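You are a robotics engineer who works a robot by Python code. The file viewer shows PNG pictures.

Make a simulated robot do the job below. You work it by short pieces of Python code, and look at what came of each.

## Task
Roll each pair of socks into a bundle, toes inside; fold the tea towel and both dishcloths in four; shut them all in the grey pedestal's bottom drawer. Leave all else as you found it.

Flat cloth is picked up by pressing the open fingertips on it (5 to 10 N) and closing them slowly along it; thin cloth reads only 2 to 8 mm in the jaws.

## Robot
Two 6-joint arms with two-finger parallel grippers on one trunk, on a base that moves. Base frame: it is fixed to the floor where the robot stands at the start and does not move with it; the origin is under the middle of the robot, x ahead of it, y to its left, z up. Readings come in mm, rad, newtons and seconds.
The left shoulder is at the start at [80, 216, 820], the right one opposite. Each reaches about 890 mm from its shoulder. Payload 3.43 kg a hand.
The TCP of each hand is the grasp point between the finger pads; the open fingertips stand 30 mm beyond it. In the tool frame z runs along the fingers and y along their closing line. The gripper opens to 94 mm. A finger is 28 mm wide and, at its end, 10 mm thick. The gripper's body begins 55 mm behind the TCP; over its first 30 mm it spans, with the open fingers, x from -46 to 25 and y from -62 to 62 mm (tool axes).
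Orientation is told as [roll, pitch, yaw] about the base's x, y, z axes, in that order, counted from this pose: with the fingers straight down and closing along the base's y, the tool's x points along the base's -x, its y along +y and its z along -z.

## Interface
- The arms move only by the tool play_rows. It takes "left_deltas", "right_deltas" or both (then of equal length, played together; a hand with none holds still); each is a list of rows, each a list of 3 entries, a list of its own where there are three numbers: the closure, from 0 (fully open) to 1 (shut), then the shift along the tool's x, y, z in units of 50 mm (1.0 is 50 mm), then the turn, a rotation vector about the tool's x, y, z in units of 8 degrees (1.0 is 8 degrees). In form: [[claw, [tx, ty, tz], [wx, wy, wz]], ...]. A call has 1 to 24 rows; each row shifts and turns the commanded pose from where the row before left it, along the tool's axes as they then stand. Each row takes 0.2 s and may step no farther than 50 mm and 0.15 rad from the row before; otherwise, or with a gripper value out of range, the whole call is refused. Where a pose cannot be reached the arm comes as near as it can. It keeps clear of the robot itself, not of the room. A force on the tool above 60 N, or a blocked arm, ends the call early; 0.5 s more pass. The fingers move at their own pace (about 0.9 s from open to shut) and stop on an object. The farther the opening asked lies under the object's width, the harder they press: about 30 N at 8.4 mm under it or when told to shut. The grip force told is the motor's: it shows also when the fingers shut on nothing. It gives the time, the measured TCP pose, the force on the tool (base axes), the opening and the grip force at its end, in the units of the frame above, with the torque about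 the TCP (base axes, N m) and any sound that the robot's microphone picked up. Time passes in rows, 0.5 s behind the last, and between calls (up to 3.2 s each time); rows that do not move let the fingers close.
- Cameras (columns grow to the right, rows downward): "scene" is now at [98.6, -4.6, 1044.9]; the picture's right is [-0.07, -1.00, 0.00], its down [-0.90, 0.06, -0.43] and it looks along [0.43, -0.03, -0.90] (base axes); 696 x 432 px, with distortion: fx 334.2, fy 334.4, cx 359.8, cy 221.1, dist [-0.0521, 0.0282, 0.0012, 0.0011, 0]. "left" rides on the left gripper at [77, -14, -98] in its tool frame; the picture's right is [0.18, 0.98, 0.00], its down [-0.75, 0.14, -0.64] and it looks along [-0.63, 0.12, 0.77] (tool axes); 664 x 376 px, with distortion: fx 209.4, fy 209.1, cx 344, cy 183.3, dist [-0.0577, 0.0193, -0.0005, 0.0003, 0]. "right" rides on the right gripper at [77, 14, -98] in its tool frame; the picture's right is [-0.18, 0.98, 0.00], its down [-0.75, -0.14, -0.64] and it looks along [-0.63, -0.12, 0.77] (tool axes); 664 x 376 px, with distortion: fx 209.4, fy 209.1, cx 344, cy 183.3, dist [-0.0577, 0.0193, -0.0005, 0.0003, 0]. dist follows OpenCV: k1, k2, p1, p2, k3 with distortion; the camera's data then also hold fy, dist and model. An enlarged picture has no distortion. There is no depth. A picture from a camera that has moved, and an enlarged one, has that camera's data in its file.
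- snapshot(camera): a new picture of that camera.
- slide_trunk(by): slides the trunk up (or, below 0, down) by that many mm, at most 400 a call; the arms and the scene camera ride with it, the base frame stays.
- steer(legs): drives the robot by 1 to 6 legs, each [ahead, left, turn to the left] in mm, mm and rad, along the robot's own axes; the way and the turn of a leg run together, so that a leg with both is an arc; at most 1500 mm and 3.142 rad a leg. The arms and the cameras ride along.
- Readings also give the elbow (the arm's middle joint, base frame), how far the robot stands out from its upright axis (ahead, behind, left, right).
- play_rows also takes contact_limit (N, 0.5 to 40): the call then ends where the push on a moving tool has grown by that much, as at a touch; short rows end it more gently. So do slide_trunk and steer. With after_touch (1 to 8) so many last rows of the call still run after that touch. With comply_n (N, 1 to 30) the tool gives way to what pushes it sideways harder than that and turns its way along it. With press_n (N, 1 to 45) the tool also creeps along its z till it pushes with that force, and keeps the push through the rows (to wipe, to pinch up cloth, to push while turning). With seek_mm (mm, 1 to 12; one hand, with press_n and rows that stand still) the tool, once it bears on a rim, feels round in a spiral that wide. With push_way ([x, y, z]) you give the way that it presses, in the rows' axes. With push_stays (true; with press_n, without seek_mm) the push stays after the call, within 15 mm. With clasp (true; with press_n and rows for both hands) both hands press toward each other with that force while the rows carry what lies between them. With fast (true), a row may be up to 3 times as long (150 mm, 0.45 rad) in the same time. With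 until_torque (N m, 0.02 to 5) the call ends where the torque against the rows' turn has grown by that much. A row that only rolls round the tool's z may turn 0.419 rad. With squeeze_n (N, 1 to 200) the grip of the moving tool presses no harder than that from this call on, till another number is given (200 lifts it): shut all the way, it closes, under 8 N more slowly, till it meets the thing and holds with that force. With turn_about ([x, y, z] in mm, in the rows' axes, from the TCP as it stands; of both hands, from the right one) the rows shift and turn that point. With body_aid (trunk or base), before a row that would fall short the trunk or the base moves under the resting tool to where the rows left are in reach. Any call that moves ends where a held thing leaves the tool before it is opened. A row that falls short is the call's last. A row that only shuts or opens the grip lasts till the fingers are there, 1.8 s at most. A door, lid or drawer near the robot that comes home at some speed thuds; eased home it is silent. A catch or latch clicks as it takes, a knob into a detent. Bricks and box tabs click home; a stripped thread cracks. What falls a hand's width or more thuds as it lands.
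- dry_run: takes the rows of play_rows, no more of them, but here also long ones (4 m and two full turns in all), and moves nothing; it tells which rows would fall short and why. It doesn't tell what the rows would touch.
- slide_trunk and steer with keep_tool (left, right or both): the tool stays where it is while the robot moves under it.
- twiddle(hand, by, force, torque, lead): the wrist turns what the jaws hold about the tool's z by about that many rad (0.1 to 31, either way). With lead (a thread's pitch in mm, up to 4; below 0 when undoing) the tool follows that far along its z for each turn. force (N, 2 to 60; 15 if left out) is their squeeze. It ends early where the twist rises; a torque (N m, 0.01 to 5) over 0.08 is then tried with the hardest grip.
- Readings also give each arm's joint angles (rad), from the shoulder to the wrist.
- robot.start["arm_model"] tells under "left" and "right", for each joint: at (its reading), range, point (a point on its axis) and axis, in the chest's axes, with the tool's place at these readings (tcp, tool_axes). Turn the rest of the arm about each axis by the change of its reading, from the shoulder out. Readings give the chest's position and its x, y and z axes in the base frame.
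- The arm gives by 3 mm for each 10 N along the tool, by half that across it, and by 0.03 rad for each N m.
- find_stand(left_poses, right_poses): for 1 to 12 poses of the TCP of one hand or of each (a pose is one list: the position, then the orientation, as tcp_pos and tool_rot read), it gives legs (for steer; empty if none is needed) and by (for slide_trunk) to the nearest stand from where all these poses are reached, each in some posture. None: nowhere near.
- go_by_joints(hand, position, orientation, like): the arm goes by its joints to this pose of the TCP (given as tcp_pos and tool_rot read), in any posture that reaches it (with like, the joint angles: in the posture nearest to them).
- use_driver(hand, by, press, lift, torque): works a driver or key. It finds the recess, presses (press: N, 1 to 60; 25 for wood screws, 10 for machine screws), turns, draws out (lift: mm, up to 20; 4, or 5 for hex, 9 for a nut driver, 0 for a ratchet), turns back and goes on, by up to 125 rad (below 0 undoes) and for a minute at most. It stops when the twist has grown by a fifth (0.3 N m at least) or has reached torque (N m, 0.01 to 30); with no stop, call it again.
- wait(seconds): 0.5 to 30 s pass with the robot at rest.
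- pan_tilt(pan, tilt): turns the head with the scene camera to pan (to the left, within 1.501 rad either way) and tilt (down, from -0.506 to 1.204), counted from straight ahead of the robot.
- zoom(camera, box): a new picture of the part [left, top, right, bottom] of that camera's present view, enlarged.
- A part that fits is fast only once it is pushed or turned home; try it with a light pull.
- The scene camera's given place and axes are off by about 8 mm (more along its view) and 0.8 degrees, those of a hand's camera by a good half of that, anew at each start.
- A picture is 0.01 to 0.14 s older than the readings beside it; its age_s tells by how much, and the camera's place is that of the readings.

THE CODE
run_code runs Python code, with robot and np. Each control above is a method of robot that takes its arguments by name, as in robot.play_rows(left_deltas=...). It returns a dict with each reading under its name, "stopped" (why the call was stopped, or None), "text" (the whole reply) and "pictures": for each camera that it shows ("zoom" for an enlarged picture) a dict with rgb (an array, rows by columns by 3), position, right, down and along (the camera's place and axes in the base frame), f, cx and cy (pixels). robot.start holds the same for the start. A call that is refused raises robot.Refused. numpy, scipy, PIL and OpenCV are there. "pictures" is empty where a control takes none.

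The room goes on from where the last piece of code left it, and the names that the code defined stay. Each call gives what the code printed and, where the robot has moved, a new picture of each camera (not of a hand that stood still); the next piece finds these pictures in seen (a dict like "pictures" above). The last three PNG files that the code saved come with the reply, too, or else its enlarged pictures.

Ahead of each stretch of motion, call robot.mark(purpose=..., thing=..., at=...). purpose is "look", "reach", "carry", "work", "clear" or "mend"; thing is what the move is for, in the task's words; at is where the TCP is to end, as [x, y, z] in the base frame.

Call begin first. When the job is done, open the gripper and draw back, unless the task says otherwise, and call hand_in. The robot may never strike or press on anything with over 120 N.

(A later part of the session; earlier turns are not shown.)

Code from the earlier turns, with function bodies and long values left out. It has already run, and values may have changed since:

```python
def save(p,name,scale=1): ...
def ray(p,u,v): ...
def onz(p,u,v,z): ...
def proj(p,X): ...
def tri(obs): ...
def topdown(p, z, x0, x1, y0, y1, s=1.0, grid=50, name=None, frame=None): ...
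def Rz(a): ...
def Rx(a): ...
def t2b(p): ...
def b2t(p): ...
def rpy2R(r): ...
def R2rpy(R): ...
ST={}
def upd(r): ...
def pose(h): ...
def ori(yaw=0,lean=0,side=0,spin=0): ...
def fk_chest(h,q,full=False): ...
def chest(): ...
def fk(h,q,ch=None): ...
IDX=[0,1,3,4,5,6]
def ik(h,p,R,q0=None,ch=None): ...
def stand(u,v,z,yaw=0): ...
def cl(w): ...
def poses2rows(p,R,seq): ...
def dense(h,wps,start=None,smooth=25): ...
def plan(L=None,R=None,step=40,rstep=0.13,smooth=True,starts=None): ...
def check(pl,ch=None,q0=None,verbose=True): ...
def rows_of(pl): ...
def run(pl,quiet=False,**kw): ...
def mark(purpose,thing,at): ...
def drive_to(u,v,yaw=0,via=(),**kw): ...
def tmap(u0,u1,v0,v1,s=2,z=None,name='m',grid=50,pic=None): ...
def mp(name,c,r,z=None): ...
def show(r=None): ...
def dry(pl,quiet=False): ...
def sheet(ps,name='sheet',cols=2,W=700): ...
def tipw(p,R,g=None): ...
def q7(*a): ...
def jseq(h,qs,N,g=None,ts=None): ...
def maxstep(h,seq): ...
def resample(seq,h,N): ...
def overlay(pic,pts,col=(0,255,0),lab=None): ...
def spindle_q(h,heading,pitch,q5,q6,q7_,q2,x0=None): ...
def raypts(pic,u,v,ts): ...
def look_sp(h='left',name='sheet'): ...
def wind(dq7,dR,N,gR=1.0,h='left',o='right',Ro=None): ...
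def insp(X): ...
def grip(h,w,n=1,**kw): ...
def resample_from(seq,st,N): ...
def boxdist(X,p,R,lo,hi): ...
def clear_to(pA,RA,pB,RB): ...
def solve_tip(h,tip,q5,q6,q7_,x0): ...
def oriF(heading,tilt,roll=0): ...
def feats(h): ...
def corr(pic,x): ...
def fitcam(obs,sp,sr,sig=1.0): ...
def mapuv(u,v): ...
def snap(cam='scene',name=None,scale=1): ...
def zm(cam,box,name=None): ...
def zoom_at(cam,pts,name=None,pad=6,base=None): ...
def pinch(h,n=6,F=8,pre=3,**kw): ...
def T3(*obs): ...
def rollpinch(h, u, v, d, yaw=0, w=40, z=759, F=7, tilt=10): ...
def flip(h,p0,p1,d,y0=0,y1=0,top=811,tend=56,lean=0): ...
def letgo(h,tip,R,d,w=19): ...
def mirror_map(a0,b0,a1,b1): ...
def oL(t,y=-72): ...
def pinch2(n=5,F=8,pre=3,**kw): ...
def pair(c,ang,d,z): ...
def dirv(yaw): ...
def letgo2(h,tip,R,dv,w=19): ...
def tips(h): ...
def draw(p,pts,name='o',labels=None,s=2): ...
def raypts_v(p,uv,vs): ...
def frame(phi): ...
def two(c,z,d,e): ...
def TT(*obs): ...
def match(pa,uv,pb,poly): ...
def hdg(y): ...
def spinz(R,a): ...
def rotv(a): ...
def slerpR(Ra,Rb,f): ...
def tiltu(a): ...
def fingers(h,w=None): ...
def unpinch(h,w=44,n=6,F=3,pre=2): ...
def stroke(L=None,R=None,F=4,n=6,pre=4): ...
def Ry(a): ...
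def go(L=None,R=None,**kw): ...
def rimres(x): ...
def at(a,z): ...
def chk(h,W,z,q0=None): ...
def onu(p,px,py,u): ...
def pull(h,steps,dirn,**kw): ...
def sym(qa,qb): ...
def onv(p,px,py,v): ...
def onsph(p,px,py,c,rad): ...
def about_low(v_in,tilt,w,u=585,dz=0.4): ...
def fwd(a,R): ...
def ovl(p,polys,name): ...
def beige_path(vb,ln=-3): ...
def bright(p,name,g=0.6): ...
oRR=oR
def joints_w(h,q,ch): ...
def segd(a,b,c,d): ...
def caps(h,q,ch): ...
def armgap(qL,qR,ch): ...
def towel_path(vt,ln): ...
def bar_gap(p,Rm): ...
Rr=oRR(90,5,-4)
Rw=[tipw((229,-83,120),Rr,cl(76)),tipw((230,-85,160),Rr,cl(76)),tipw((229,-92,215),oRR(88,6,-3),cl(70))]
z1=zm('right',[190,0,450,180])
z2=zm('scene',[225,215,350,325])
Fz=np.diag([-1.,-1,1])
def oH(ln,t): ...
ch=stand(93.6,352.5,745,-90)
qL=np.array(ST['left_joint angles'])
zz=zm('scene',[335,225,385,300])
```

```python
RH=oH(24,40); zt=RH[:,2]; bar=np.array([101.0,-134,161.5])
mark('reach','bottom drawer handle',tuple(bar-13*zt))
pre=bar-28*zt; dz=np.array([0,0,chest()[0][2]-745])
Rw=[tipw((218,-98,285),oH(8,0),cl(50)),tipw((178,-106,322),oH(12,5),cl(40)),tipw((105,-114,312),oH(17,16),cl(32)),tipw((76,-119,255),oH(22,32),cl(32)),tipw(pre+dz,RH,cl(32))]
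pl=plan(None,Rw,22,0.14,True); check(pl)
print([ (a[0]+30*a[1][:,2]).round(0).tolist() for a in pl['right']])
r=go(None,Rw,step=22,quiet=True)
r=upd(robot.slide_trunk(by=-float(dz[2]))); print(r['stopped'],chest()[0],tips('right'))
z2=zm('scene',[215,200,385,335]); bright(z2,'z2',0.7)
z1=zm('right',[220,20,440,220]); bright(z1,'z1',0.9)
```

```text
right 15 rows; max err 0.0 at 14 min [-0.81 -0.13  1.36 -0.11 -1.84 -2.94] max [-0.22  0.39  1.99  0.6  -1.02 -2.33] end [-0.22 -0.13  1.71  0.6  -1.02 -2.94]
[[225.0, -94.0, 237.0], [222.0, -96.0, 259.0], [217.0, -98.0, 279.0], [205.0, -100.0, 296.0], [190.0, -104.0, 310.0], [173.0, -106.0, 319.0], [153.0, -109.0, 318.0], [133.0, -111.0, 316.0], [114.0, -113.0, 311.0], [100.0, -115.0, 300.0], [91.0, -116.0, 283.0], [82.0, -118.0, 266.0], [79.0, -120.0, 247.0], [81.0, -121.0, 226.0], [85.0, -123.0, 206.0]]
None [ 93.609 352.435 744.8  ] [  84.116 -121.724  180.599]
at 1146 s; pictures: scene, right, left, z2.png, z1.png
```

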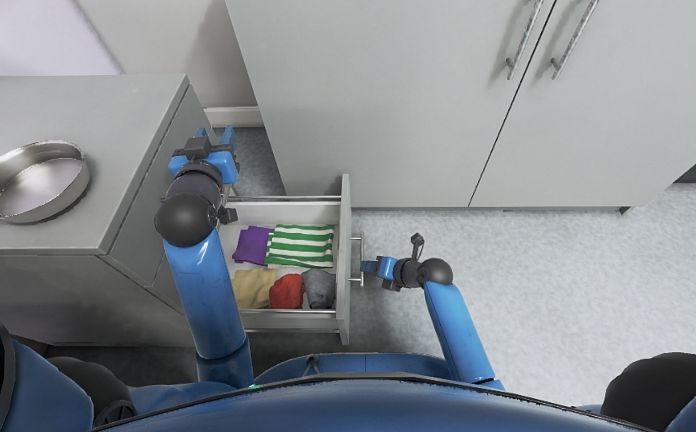

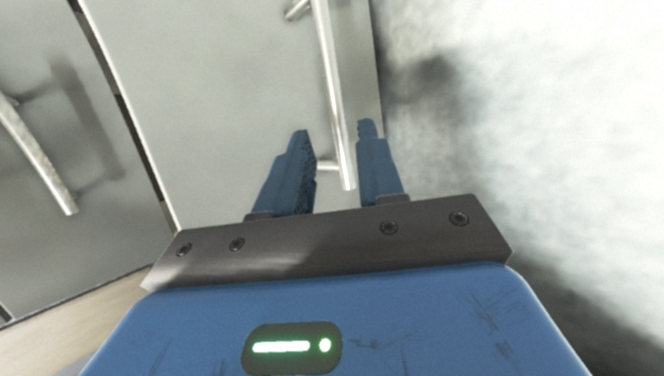

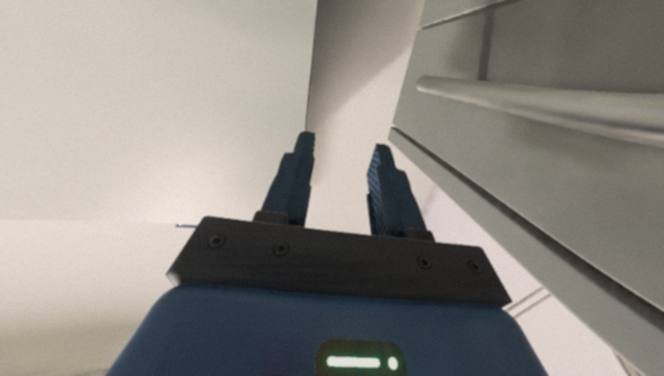

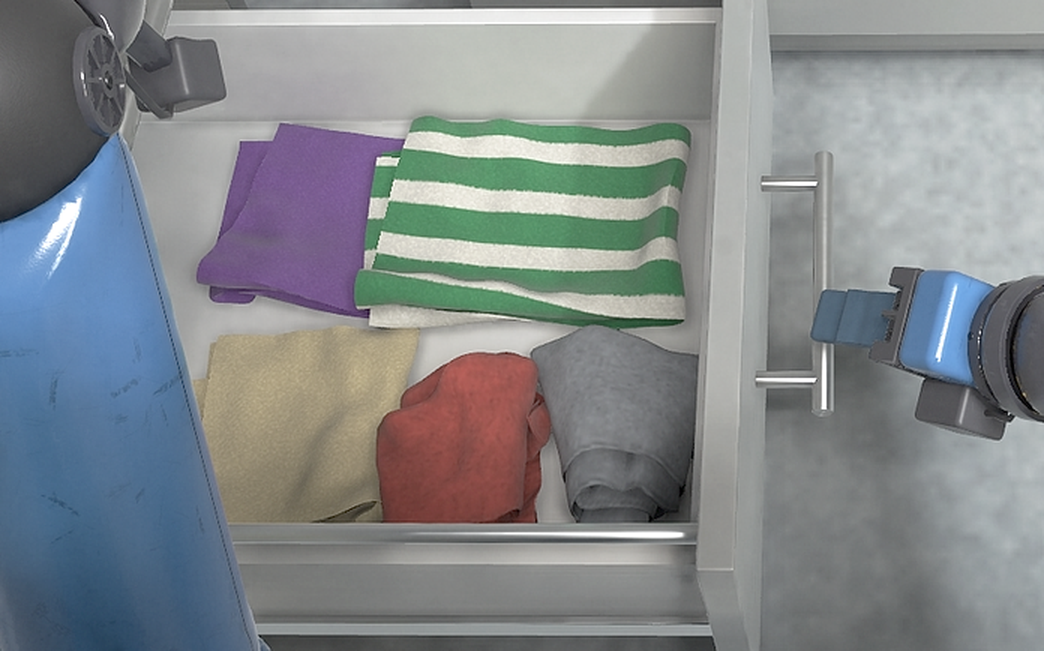

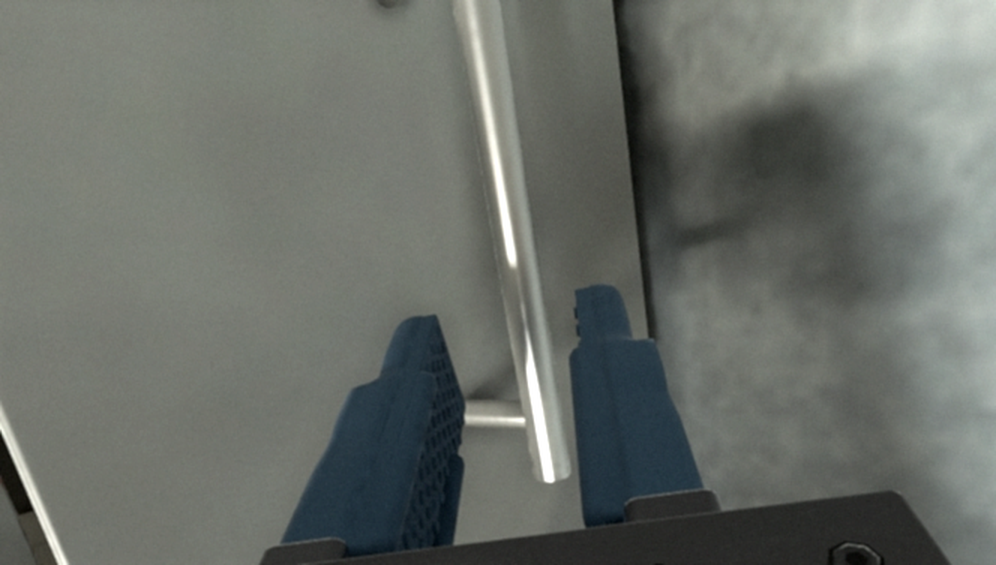

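```python
za=zm('scene',[228,215,340,275]); bright(za,'za',0.75)
zb=zm('scene',[228,260,340,320]); bright(zb,'zb',0.75)
print((proj(z1,t2b(np.array([[101,-87,161.5],[101,-134,161.5],[101,-180,161.5]])))*1.5).round(0))
for px,py in [(551,478),(530,330),(500,150)]:
    print(px,py,b2t(onz(z1,px/1.5,py/1.5,161.5)).round(1))
for px,py in [(822,410),(823,250),(824,158),(790,380),(790,183)]:
    print(px,py,b2t(onz(z2,px/1.5,py/1.5,161.5)).round(1))
print(TT((z1,551/1.5,476/1.5),(z2,822/1.5,411/1.5)))
```

```text
[[547. 456.]
 [518. 299.]
 [486. 120.]]
551 478 [101.  -79.8 161.5]
530 330 [  98.6 -125.   161.5]
500 150 [  97.7 -171.8  161.5]
822 410 [102.7 -81.4 161.5]
823 250 [ 101.4 -181.1  161.5]
824 158 [ 100.3 -244.2  161.5]
790 380 [120.4 -99.4 161.5]
790 183 [ 120.9 -226.9  161.5]
(array([102.303, -80.551, 160.646]), 0.7)
at 1146 s; pictures: za.png, zb.png
```

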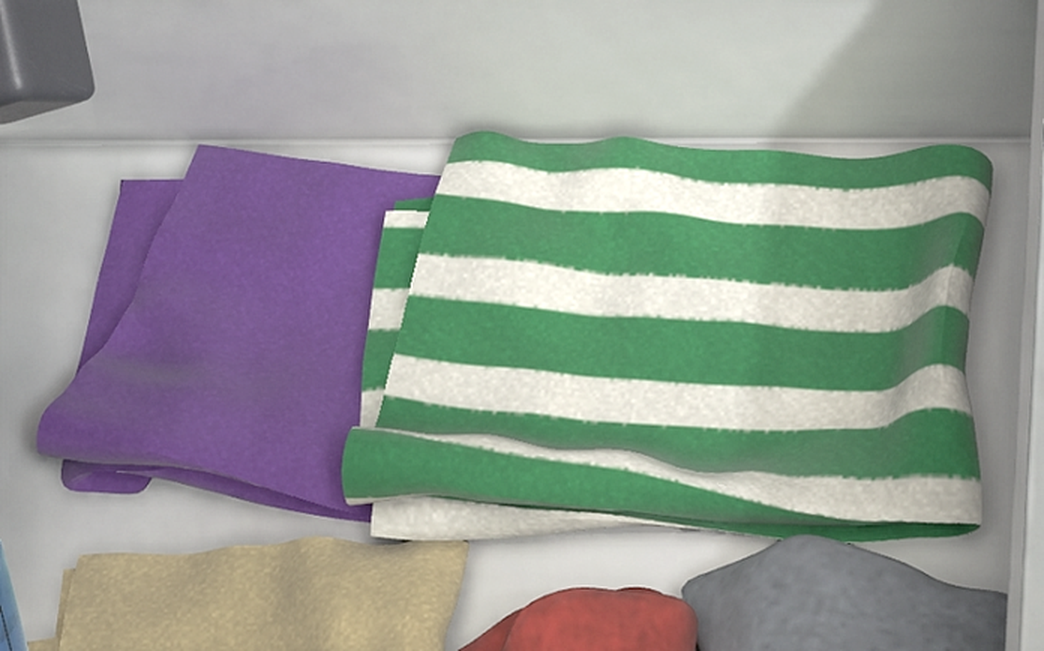

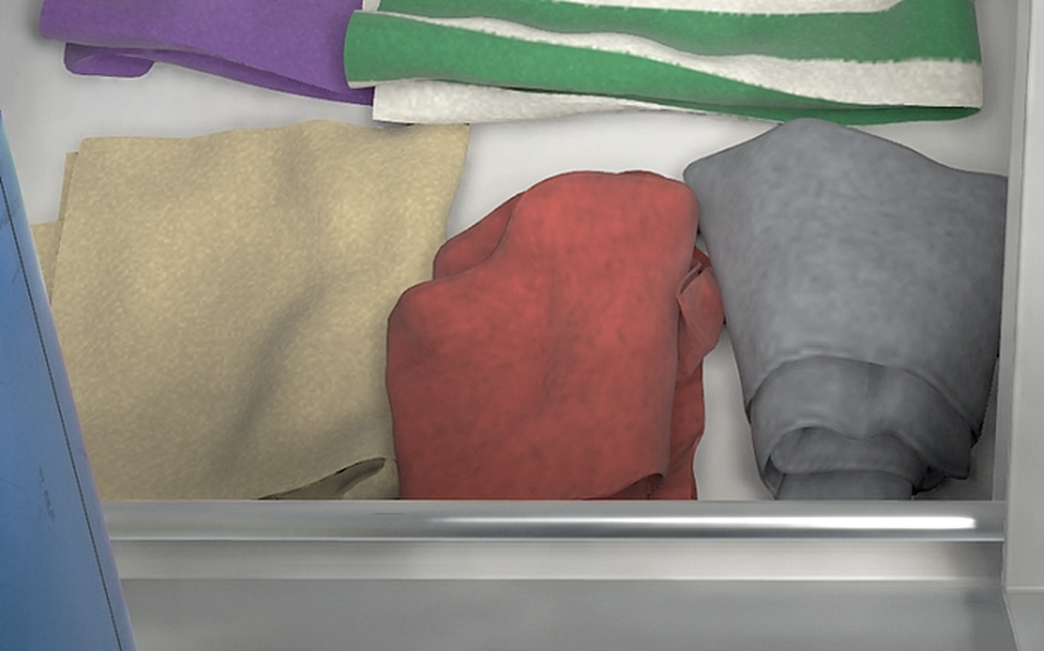

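```python
bar=np.array([101.5,-131,160.8])
mark('reach','bottom drawer handle',tuple(bar-13*zt))
r=go(None,[tipw(bar+17*zt,RH,cl(28))],step=16,quiet=True)
grip('right',0)
print(tips('right'),b2t(ST['right_ft_force']).round(1))
u0=tips('right')[0]
mark('work','bottom drawer',(u0+327-30*zt[0],-132,170))
steps=[4,9,14,19,22,22,22,22,22,22,22,22,22,20,16,11,6]; print(sum(steps))
r=pull('right',steps,(1,-0.02,0),comply_n=8)
print(tips('right')[0]-u0)
z2=zm('scene',[190,170,340,350]); bright(z2,'z2',0.8)
```

```text
right w 11.8 g 30.2
[ 110.526 -138.285  147.343] [-1.8 -0.1 -2.1]
297
None [ 408.1 -141.3  147.4] F [-4.9  4.3 -0.5] w 11.7
297.62329999319536
at 1152 s; pictures: scene, right, z2.png
```

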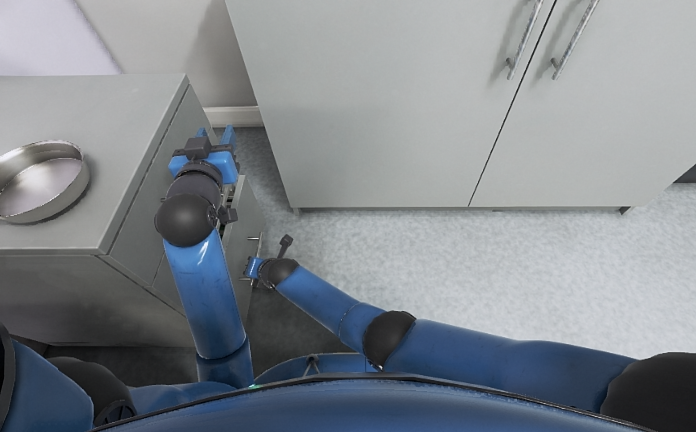

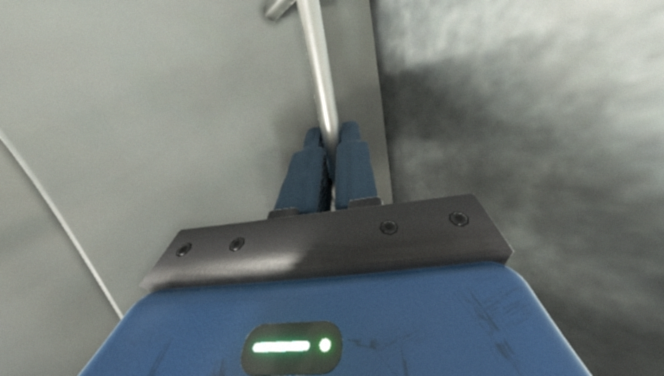

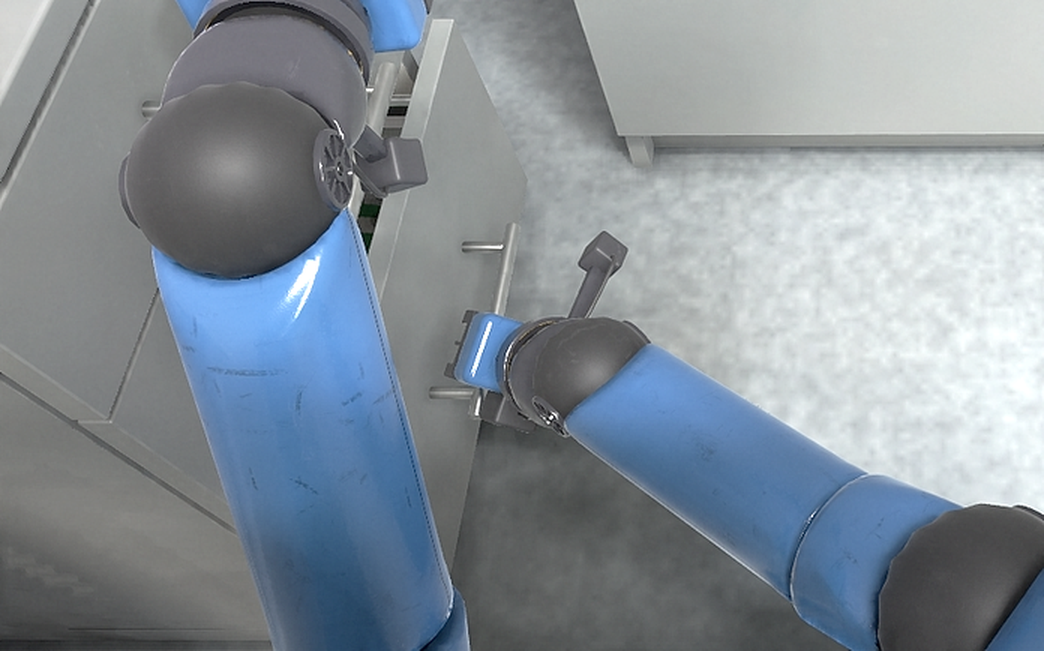

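```python
steps=[4]*5+[2]*3+[1.2]*8; print(sum(steps))
Rm=pose('right')[1]; d=Rm.T@np.array([1,0,0.])/50
print(robot.dry_run(right_deltas=[[1.0,[float(x*s) for x in d],[0,0,0]] for s in steps])['text'])
r=pull('right',steps,(1,0,0),contact_limit=10)
print(tips('right')[0]-u0); print([l for l in r['text'].split('\n') if 'joint' not in l][-8:])
z2=zm('scene',[170,170,320,360]); bright(z2,'z2',0.8)
```

```text
35.6
every row is in reach
stopped in row 6 (right hand): the force on the tool changed by as much as was asked; the commanded pose now lies on the row's line, as far along as the tool got [ 431.6 -141.5  147.6] F [14.5 -5.2 -8.7] w 11.8
321.0308534951363
['trunk travel left (down, up): [-76.0, 764.0]', 'robot x, y, heading: [26.3, 366.1, -1.389]', 'stands out: [580.0, 410.0, 380.0, 370.0]', 'chest position: [30.1, 362.8, 744.7]', 'chest axes: [[0.181, -0.9835, -0.0013], [0.9835, 0.181, -0.001], [0.0012, -0.0011, 1.0]]', 'head pan, tilt: [0.002, 1.0]', 'stops so far: 1', "stopped in row 6 (right hand): the force on the tool changed by as much as was asked; the commanded pose now lies on the row's line, as far along as the tool got"]
at 1154 s; pictures: scene, right, z2.png
```

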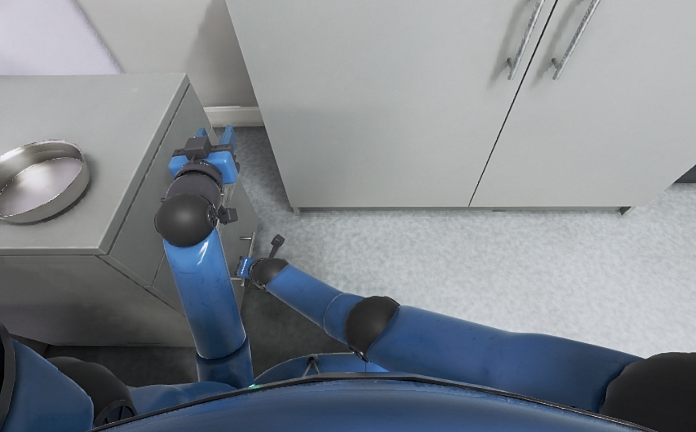

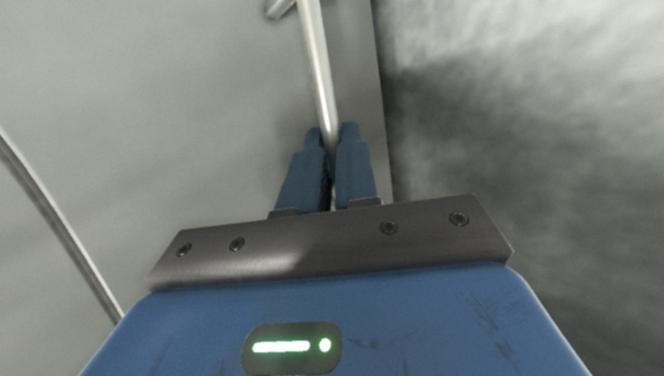

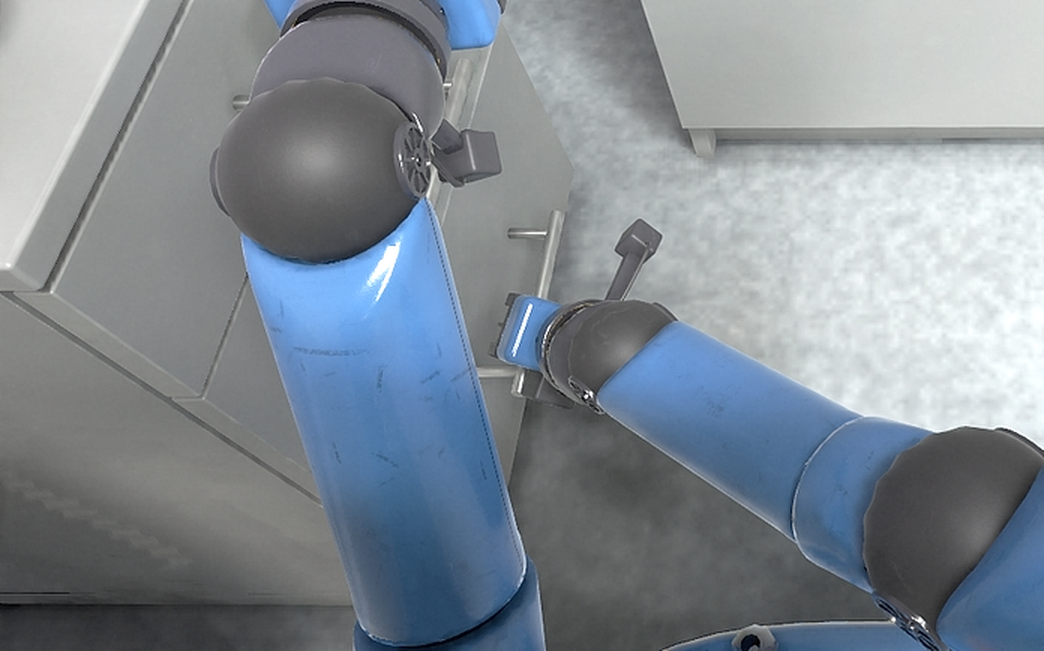

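```python
r=pull('right',[1.5,1.5,1.5,1.0,0,0],(1,0,0))
print(tips('right')[0]-u0, ST.get('right_mean force'), np.round(ST['right_joint angles'],2))
print([l for l in r['text'].split('\n') if 'joint' not in l][-5:])
```

```text
None [ 434.8 -141.5  147.6] F [13.6 -6.5 -9.7] w 11.7
324.2405510436523 [14.44, -3.69, -9.43] [-0.92  0.68  0.    0.43  0.07 -0.32 -2.12]
['stands out: [580.0, 410.0, 380.0, 370.0]', 'chest position: [30.0, 362.7, 744.7]', 'chest axes: [[0.1806, -0.9836, -0.0015], [0.9836, 0.1806, -0.0011], [0.0014, -0.0013, 1.0]]', 'head pan, tilt: [0.002, 1.0]', 'stops so far: 1']
at 1155 s; pictures: scene, right
```

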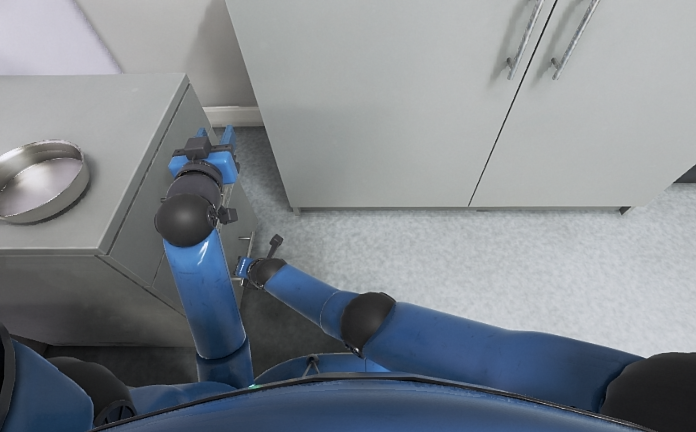

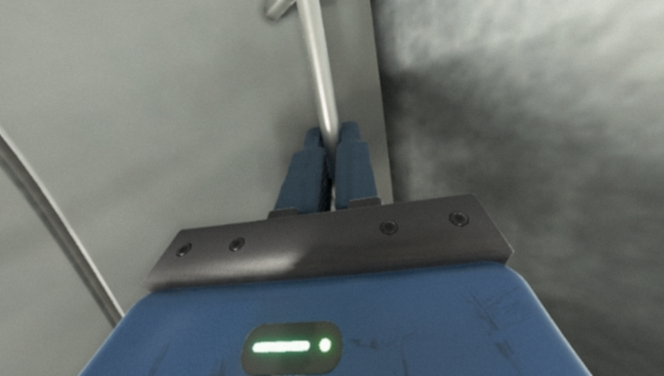

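```python
r=pull('right',[1.5,1.5,1.0,0,0],(1,0,0))
print(tips('right')[0]-u0, ST.get('right_mean force'), np.round(ST['right_joint angles'],2))
print([l for l in r['text'].split('\n') if 'joint' not in l][-3:])
z1=zm('right',[0,90,200,350]); bright(z1,'z1',0.9)
```

```text
None [ 436.6 -141.5  147.6] F [ 5.5 -1.6 -2.9] w 11.7
326.04370457698303 [5.91, -0.59, -3.0] [-0.92  0.71  0.    0.38  0.07 -0.3  -2.12]
['chest axes: [[0.1803, -0.9836, -0.0011], [0.9836, 0.1803, -0.0007], [0.0009, -0.0009, 1.0]]', 'head pan, tilt: [0.002, 1.0]', 'stops so far: 1']
at 1156 s; pictures: scene, z1.png
```

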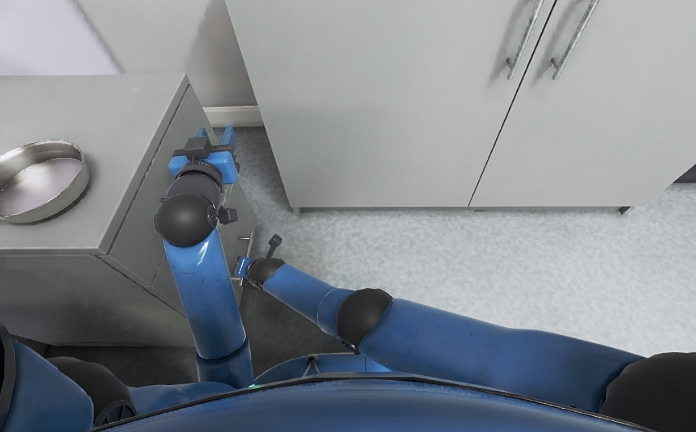

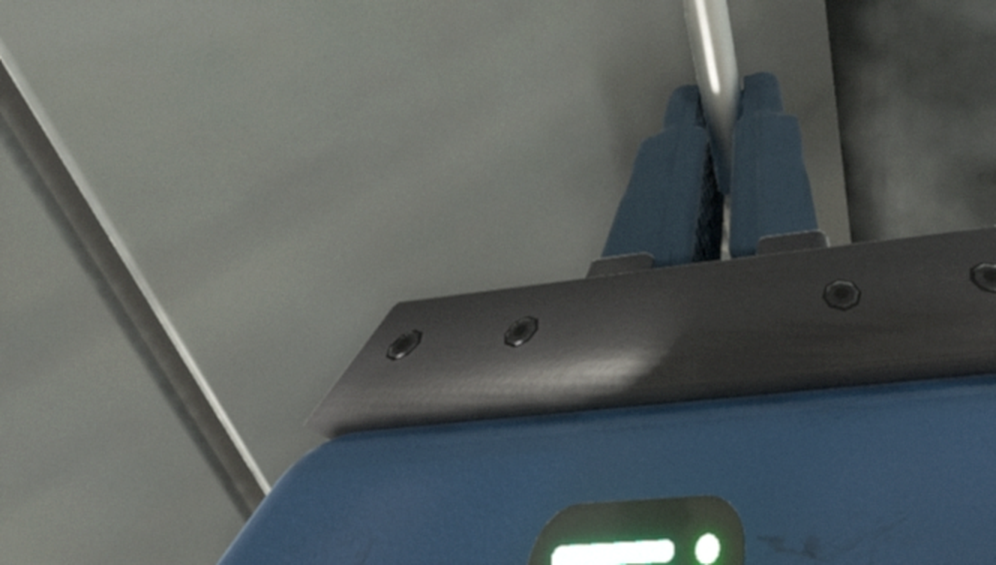

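```python
mark('clear','bottom drawer',(215,-95,315))
r=grip('right',30)
t0=tips('right'); RH=pose('right')[1]; zt=RH[:,2]
Rw=[tipw(t0-25*zt,RH,cl(32)),tipw(t0-70*zt,RH,cl(40)),tipw((300,-105,260),oH(20,42),cl(60)),tipw((225,-105,290),oH(16,38),cl(70))]
pl=plan(None,Rw,20,0.14,True); check(pl)
qL=np.array(ST['left_joint angles']); qR=np.array(ST['right_joint angles']); ch=chest(); gaps=[]
for b in pl['right']:
    qR,_=ik('right',b[0],b[1],q0=qR,ch=ch); gaps.append(armgap(qL,qR,ch)[0])
print(gaps); assert min(gaps)>15
r=go(None,Rw,step=20)
print([l for l in r['text'].split('\n') if 'sound' in l.lower() or 'heard' in l.lower()])
z1=zm('right',[0,0,420,260]); bright(z1,'z1',0.9)
z2=zm('scene',[80,130,300,370]); bright(z2,'z2',0.8)
```

```text
right w 29.7 g 0.1
right 14 rows; max err 0.0 at 0 min [-0.93  0.08  0.71  0.03 -1.33 -2.43] max [-0.59  0.56  1.86  0.36 -0.48 -2.07] end [-0.59  0.08  1.86  0.36 -1.33 -2.43]
[93, 95, 95, 97, 102, 108, 114, 111, 108, 108, 111, 115, 122, 129]
  | stops so far: 1
left p [ 363.9 -190.7  577.8] z [ 0.12 -0.97 -0.19] y [0.99 0.12 0.  ] F [0.9 1.9 1.5] w 40.0 g 0.0 q [ 0.12  0.03  2.48 -0.   -1.13 -0.  ]
right p [205.4 -96.4 313.3] z [ 0.59 -0.28 -0.76] y [-0.79 -0.   -0.62] F [ 0.6 -1.3  0. ] w 69.8 g 0.2 q [-0.58  0.08  1.87  0.36 -1.33 -2.44]
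t 1161.2 chest [ 94. 352. 745.] hd -1.569
[]
at 1161 s; pictures: scene, right, z1.png, z2.png
```

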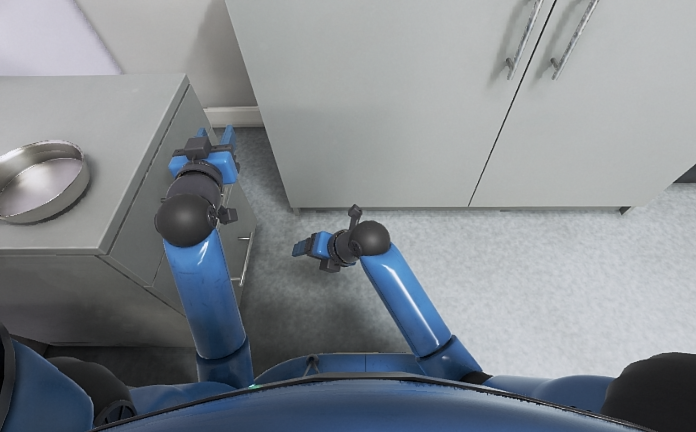

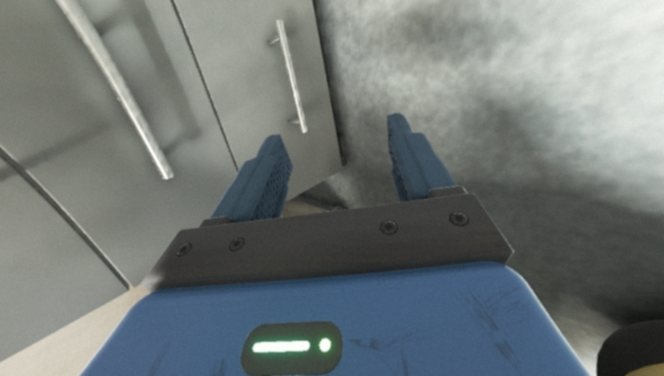

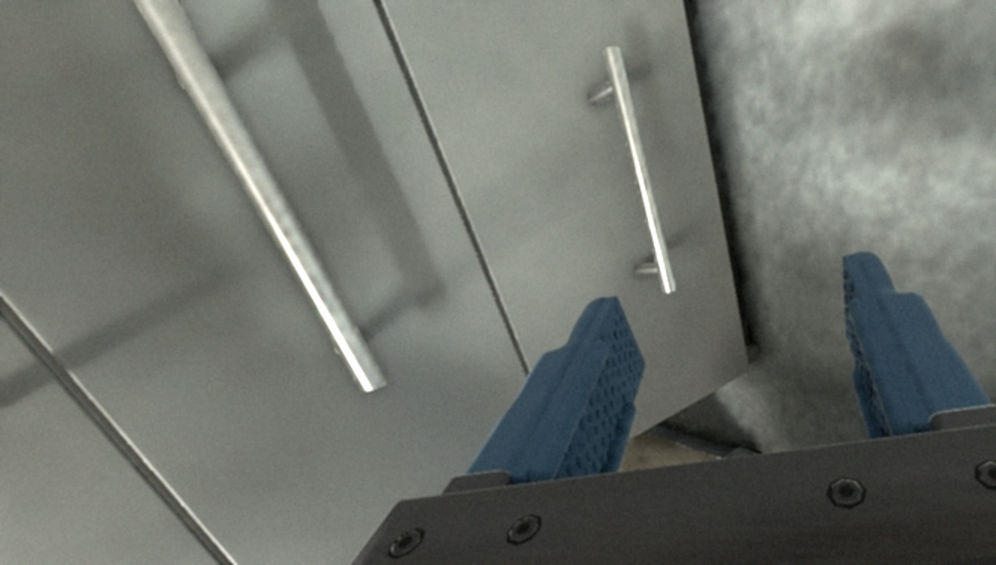

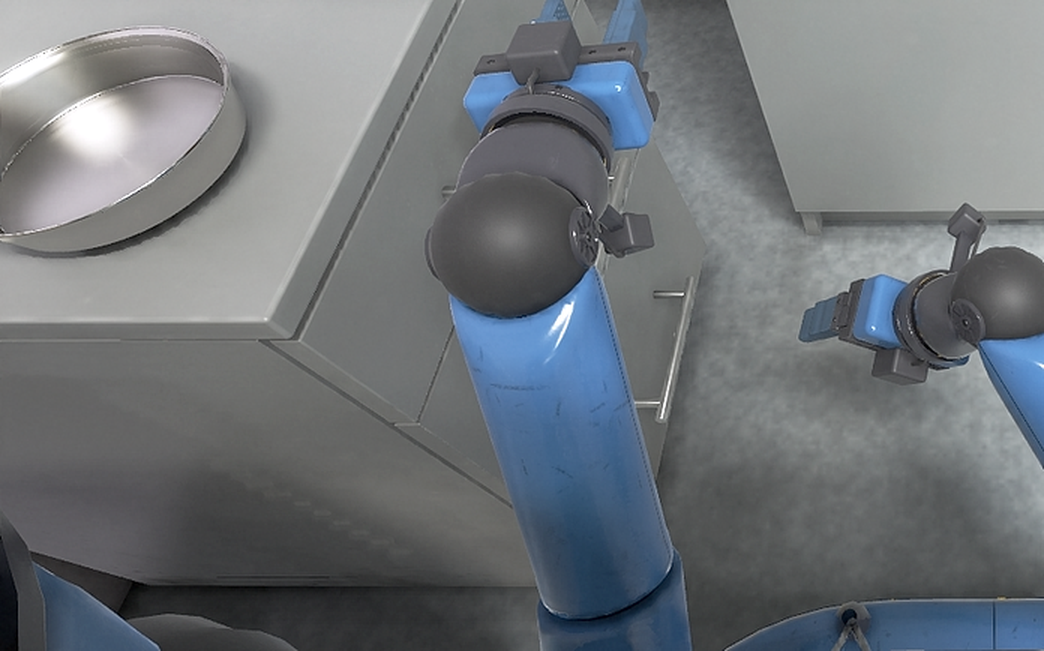

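```python
print('near end',TT((z1,670/1.5,290/1.5),(z2,661/1.5,420/1.5)),'far end',TT((z1,613/1.5,49/1.5),(z2,692/1.5,279/1.5)))
print('middle bar end',b2t(onz(z1,374/1.5,386/1.5,369)).round(1),'bottom bar end',b2t(onz(z1,670/1.5,290/1.5,161)).round(1))
mark('clear','bottom drawer',(205,-96,693))
r=upd(robot.slide_trunk(by=380)); print(r['stopped'],chest()[0],tips('left'),tips('right'),ST['left_grip_width'],ST['right_grip_width'])
z3=zm('scene',[20,130,330,400]); bright(z3,'z3',0.9)
z4=zm('right',[60,0,460,240]); bright(z4,'z4',0.9)
```

```text
near end (array([427.336, -84.453, 159.792]), 0.5) far end (array([ 426.296, -250.924,  156.868]), 1.2)
middle bar end [389.4 -91.4 369. ] bottom bar end [425.2 -84.4 161. ]
None [  93.671  352.221 1125.2  ] [ 367.339 -220.441  951.135] [ 223.147 -105.539  669.372] 40.0 69.8
at 1166 s; pictures: scene, right, left, z3.png, z4.png
```

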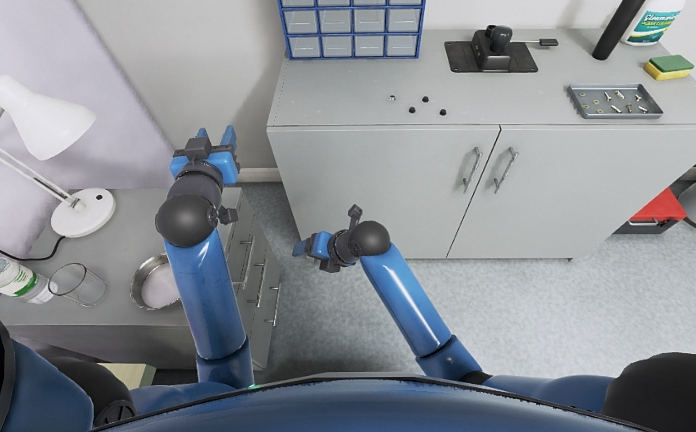

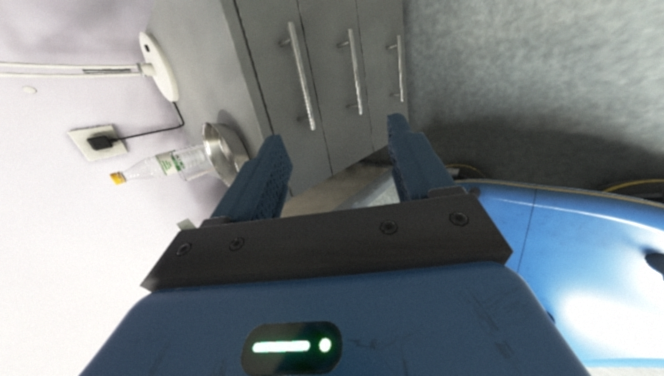

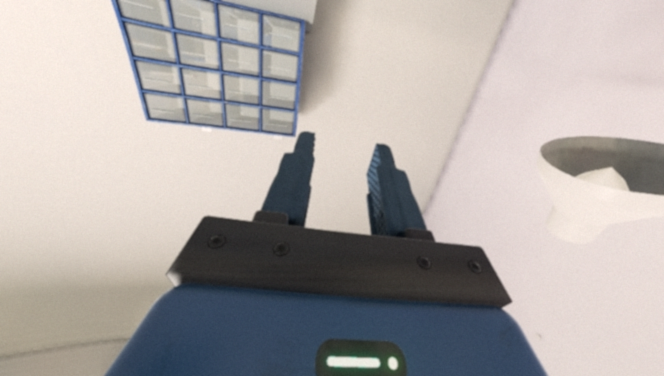

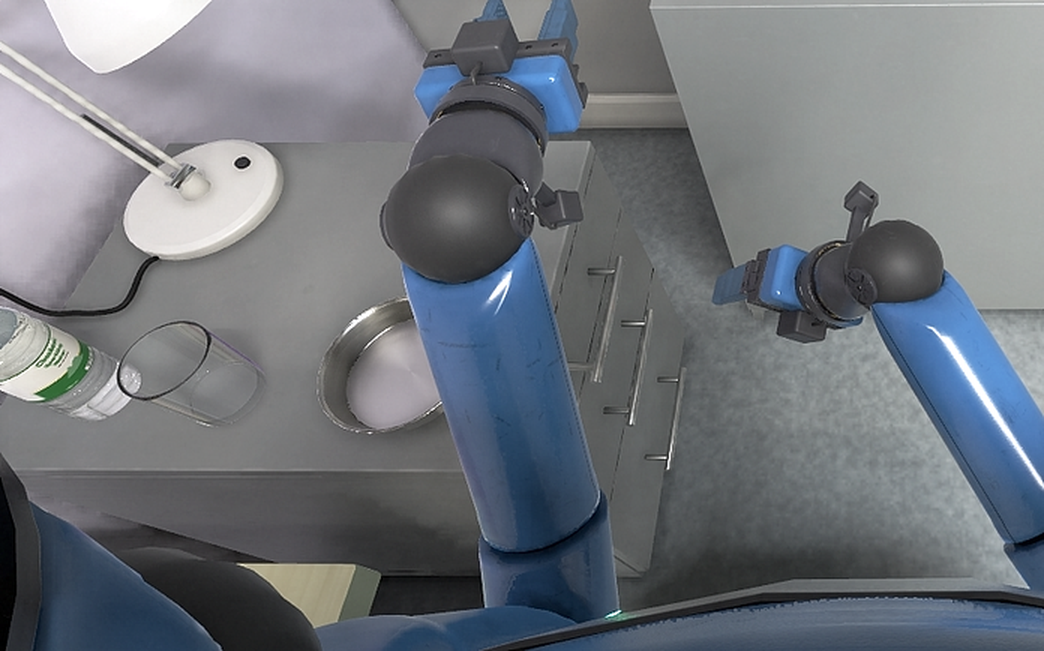

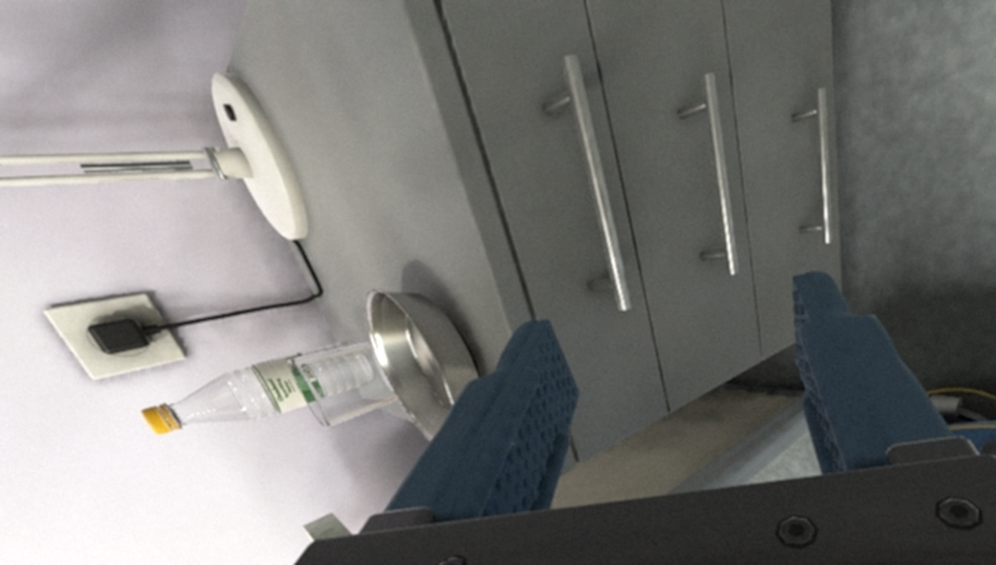

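Request:
hand_in()

```text
Handed in.
```

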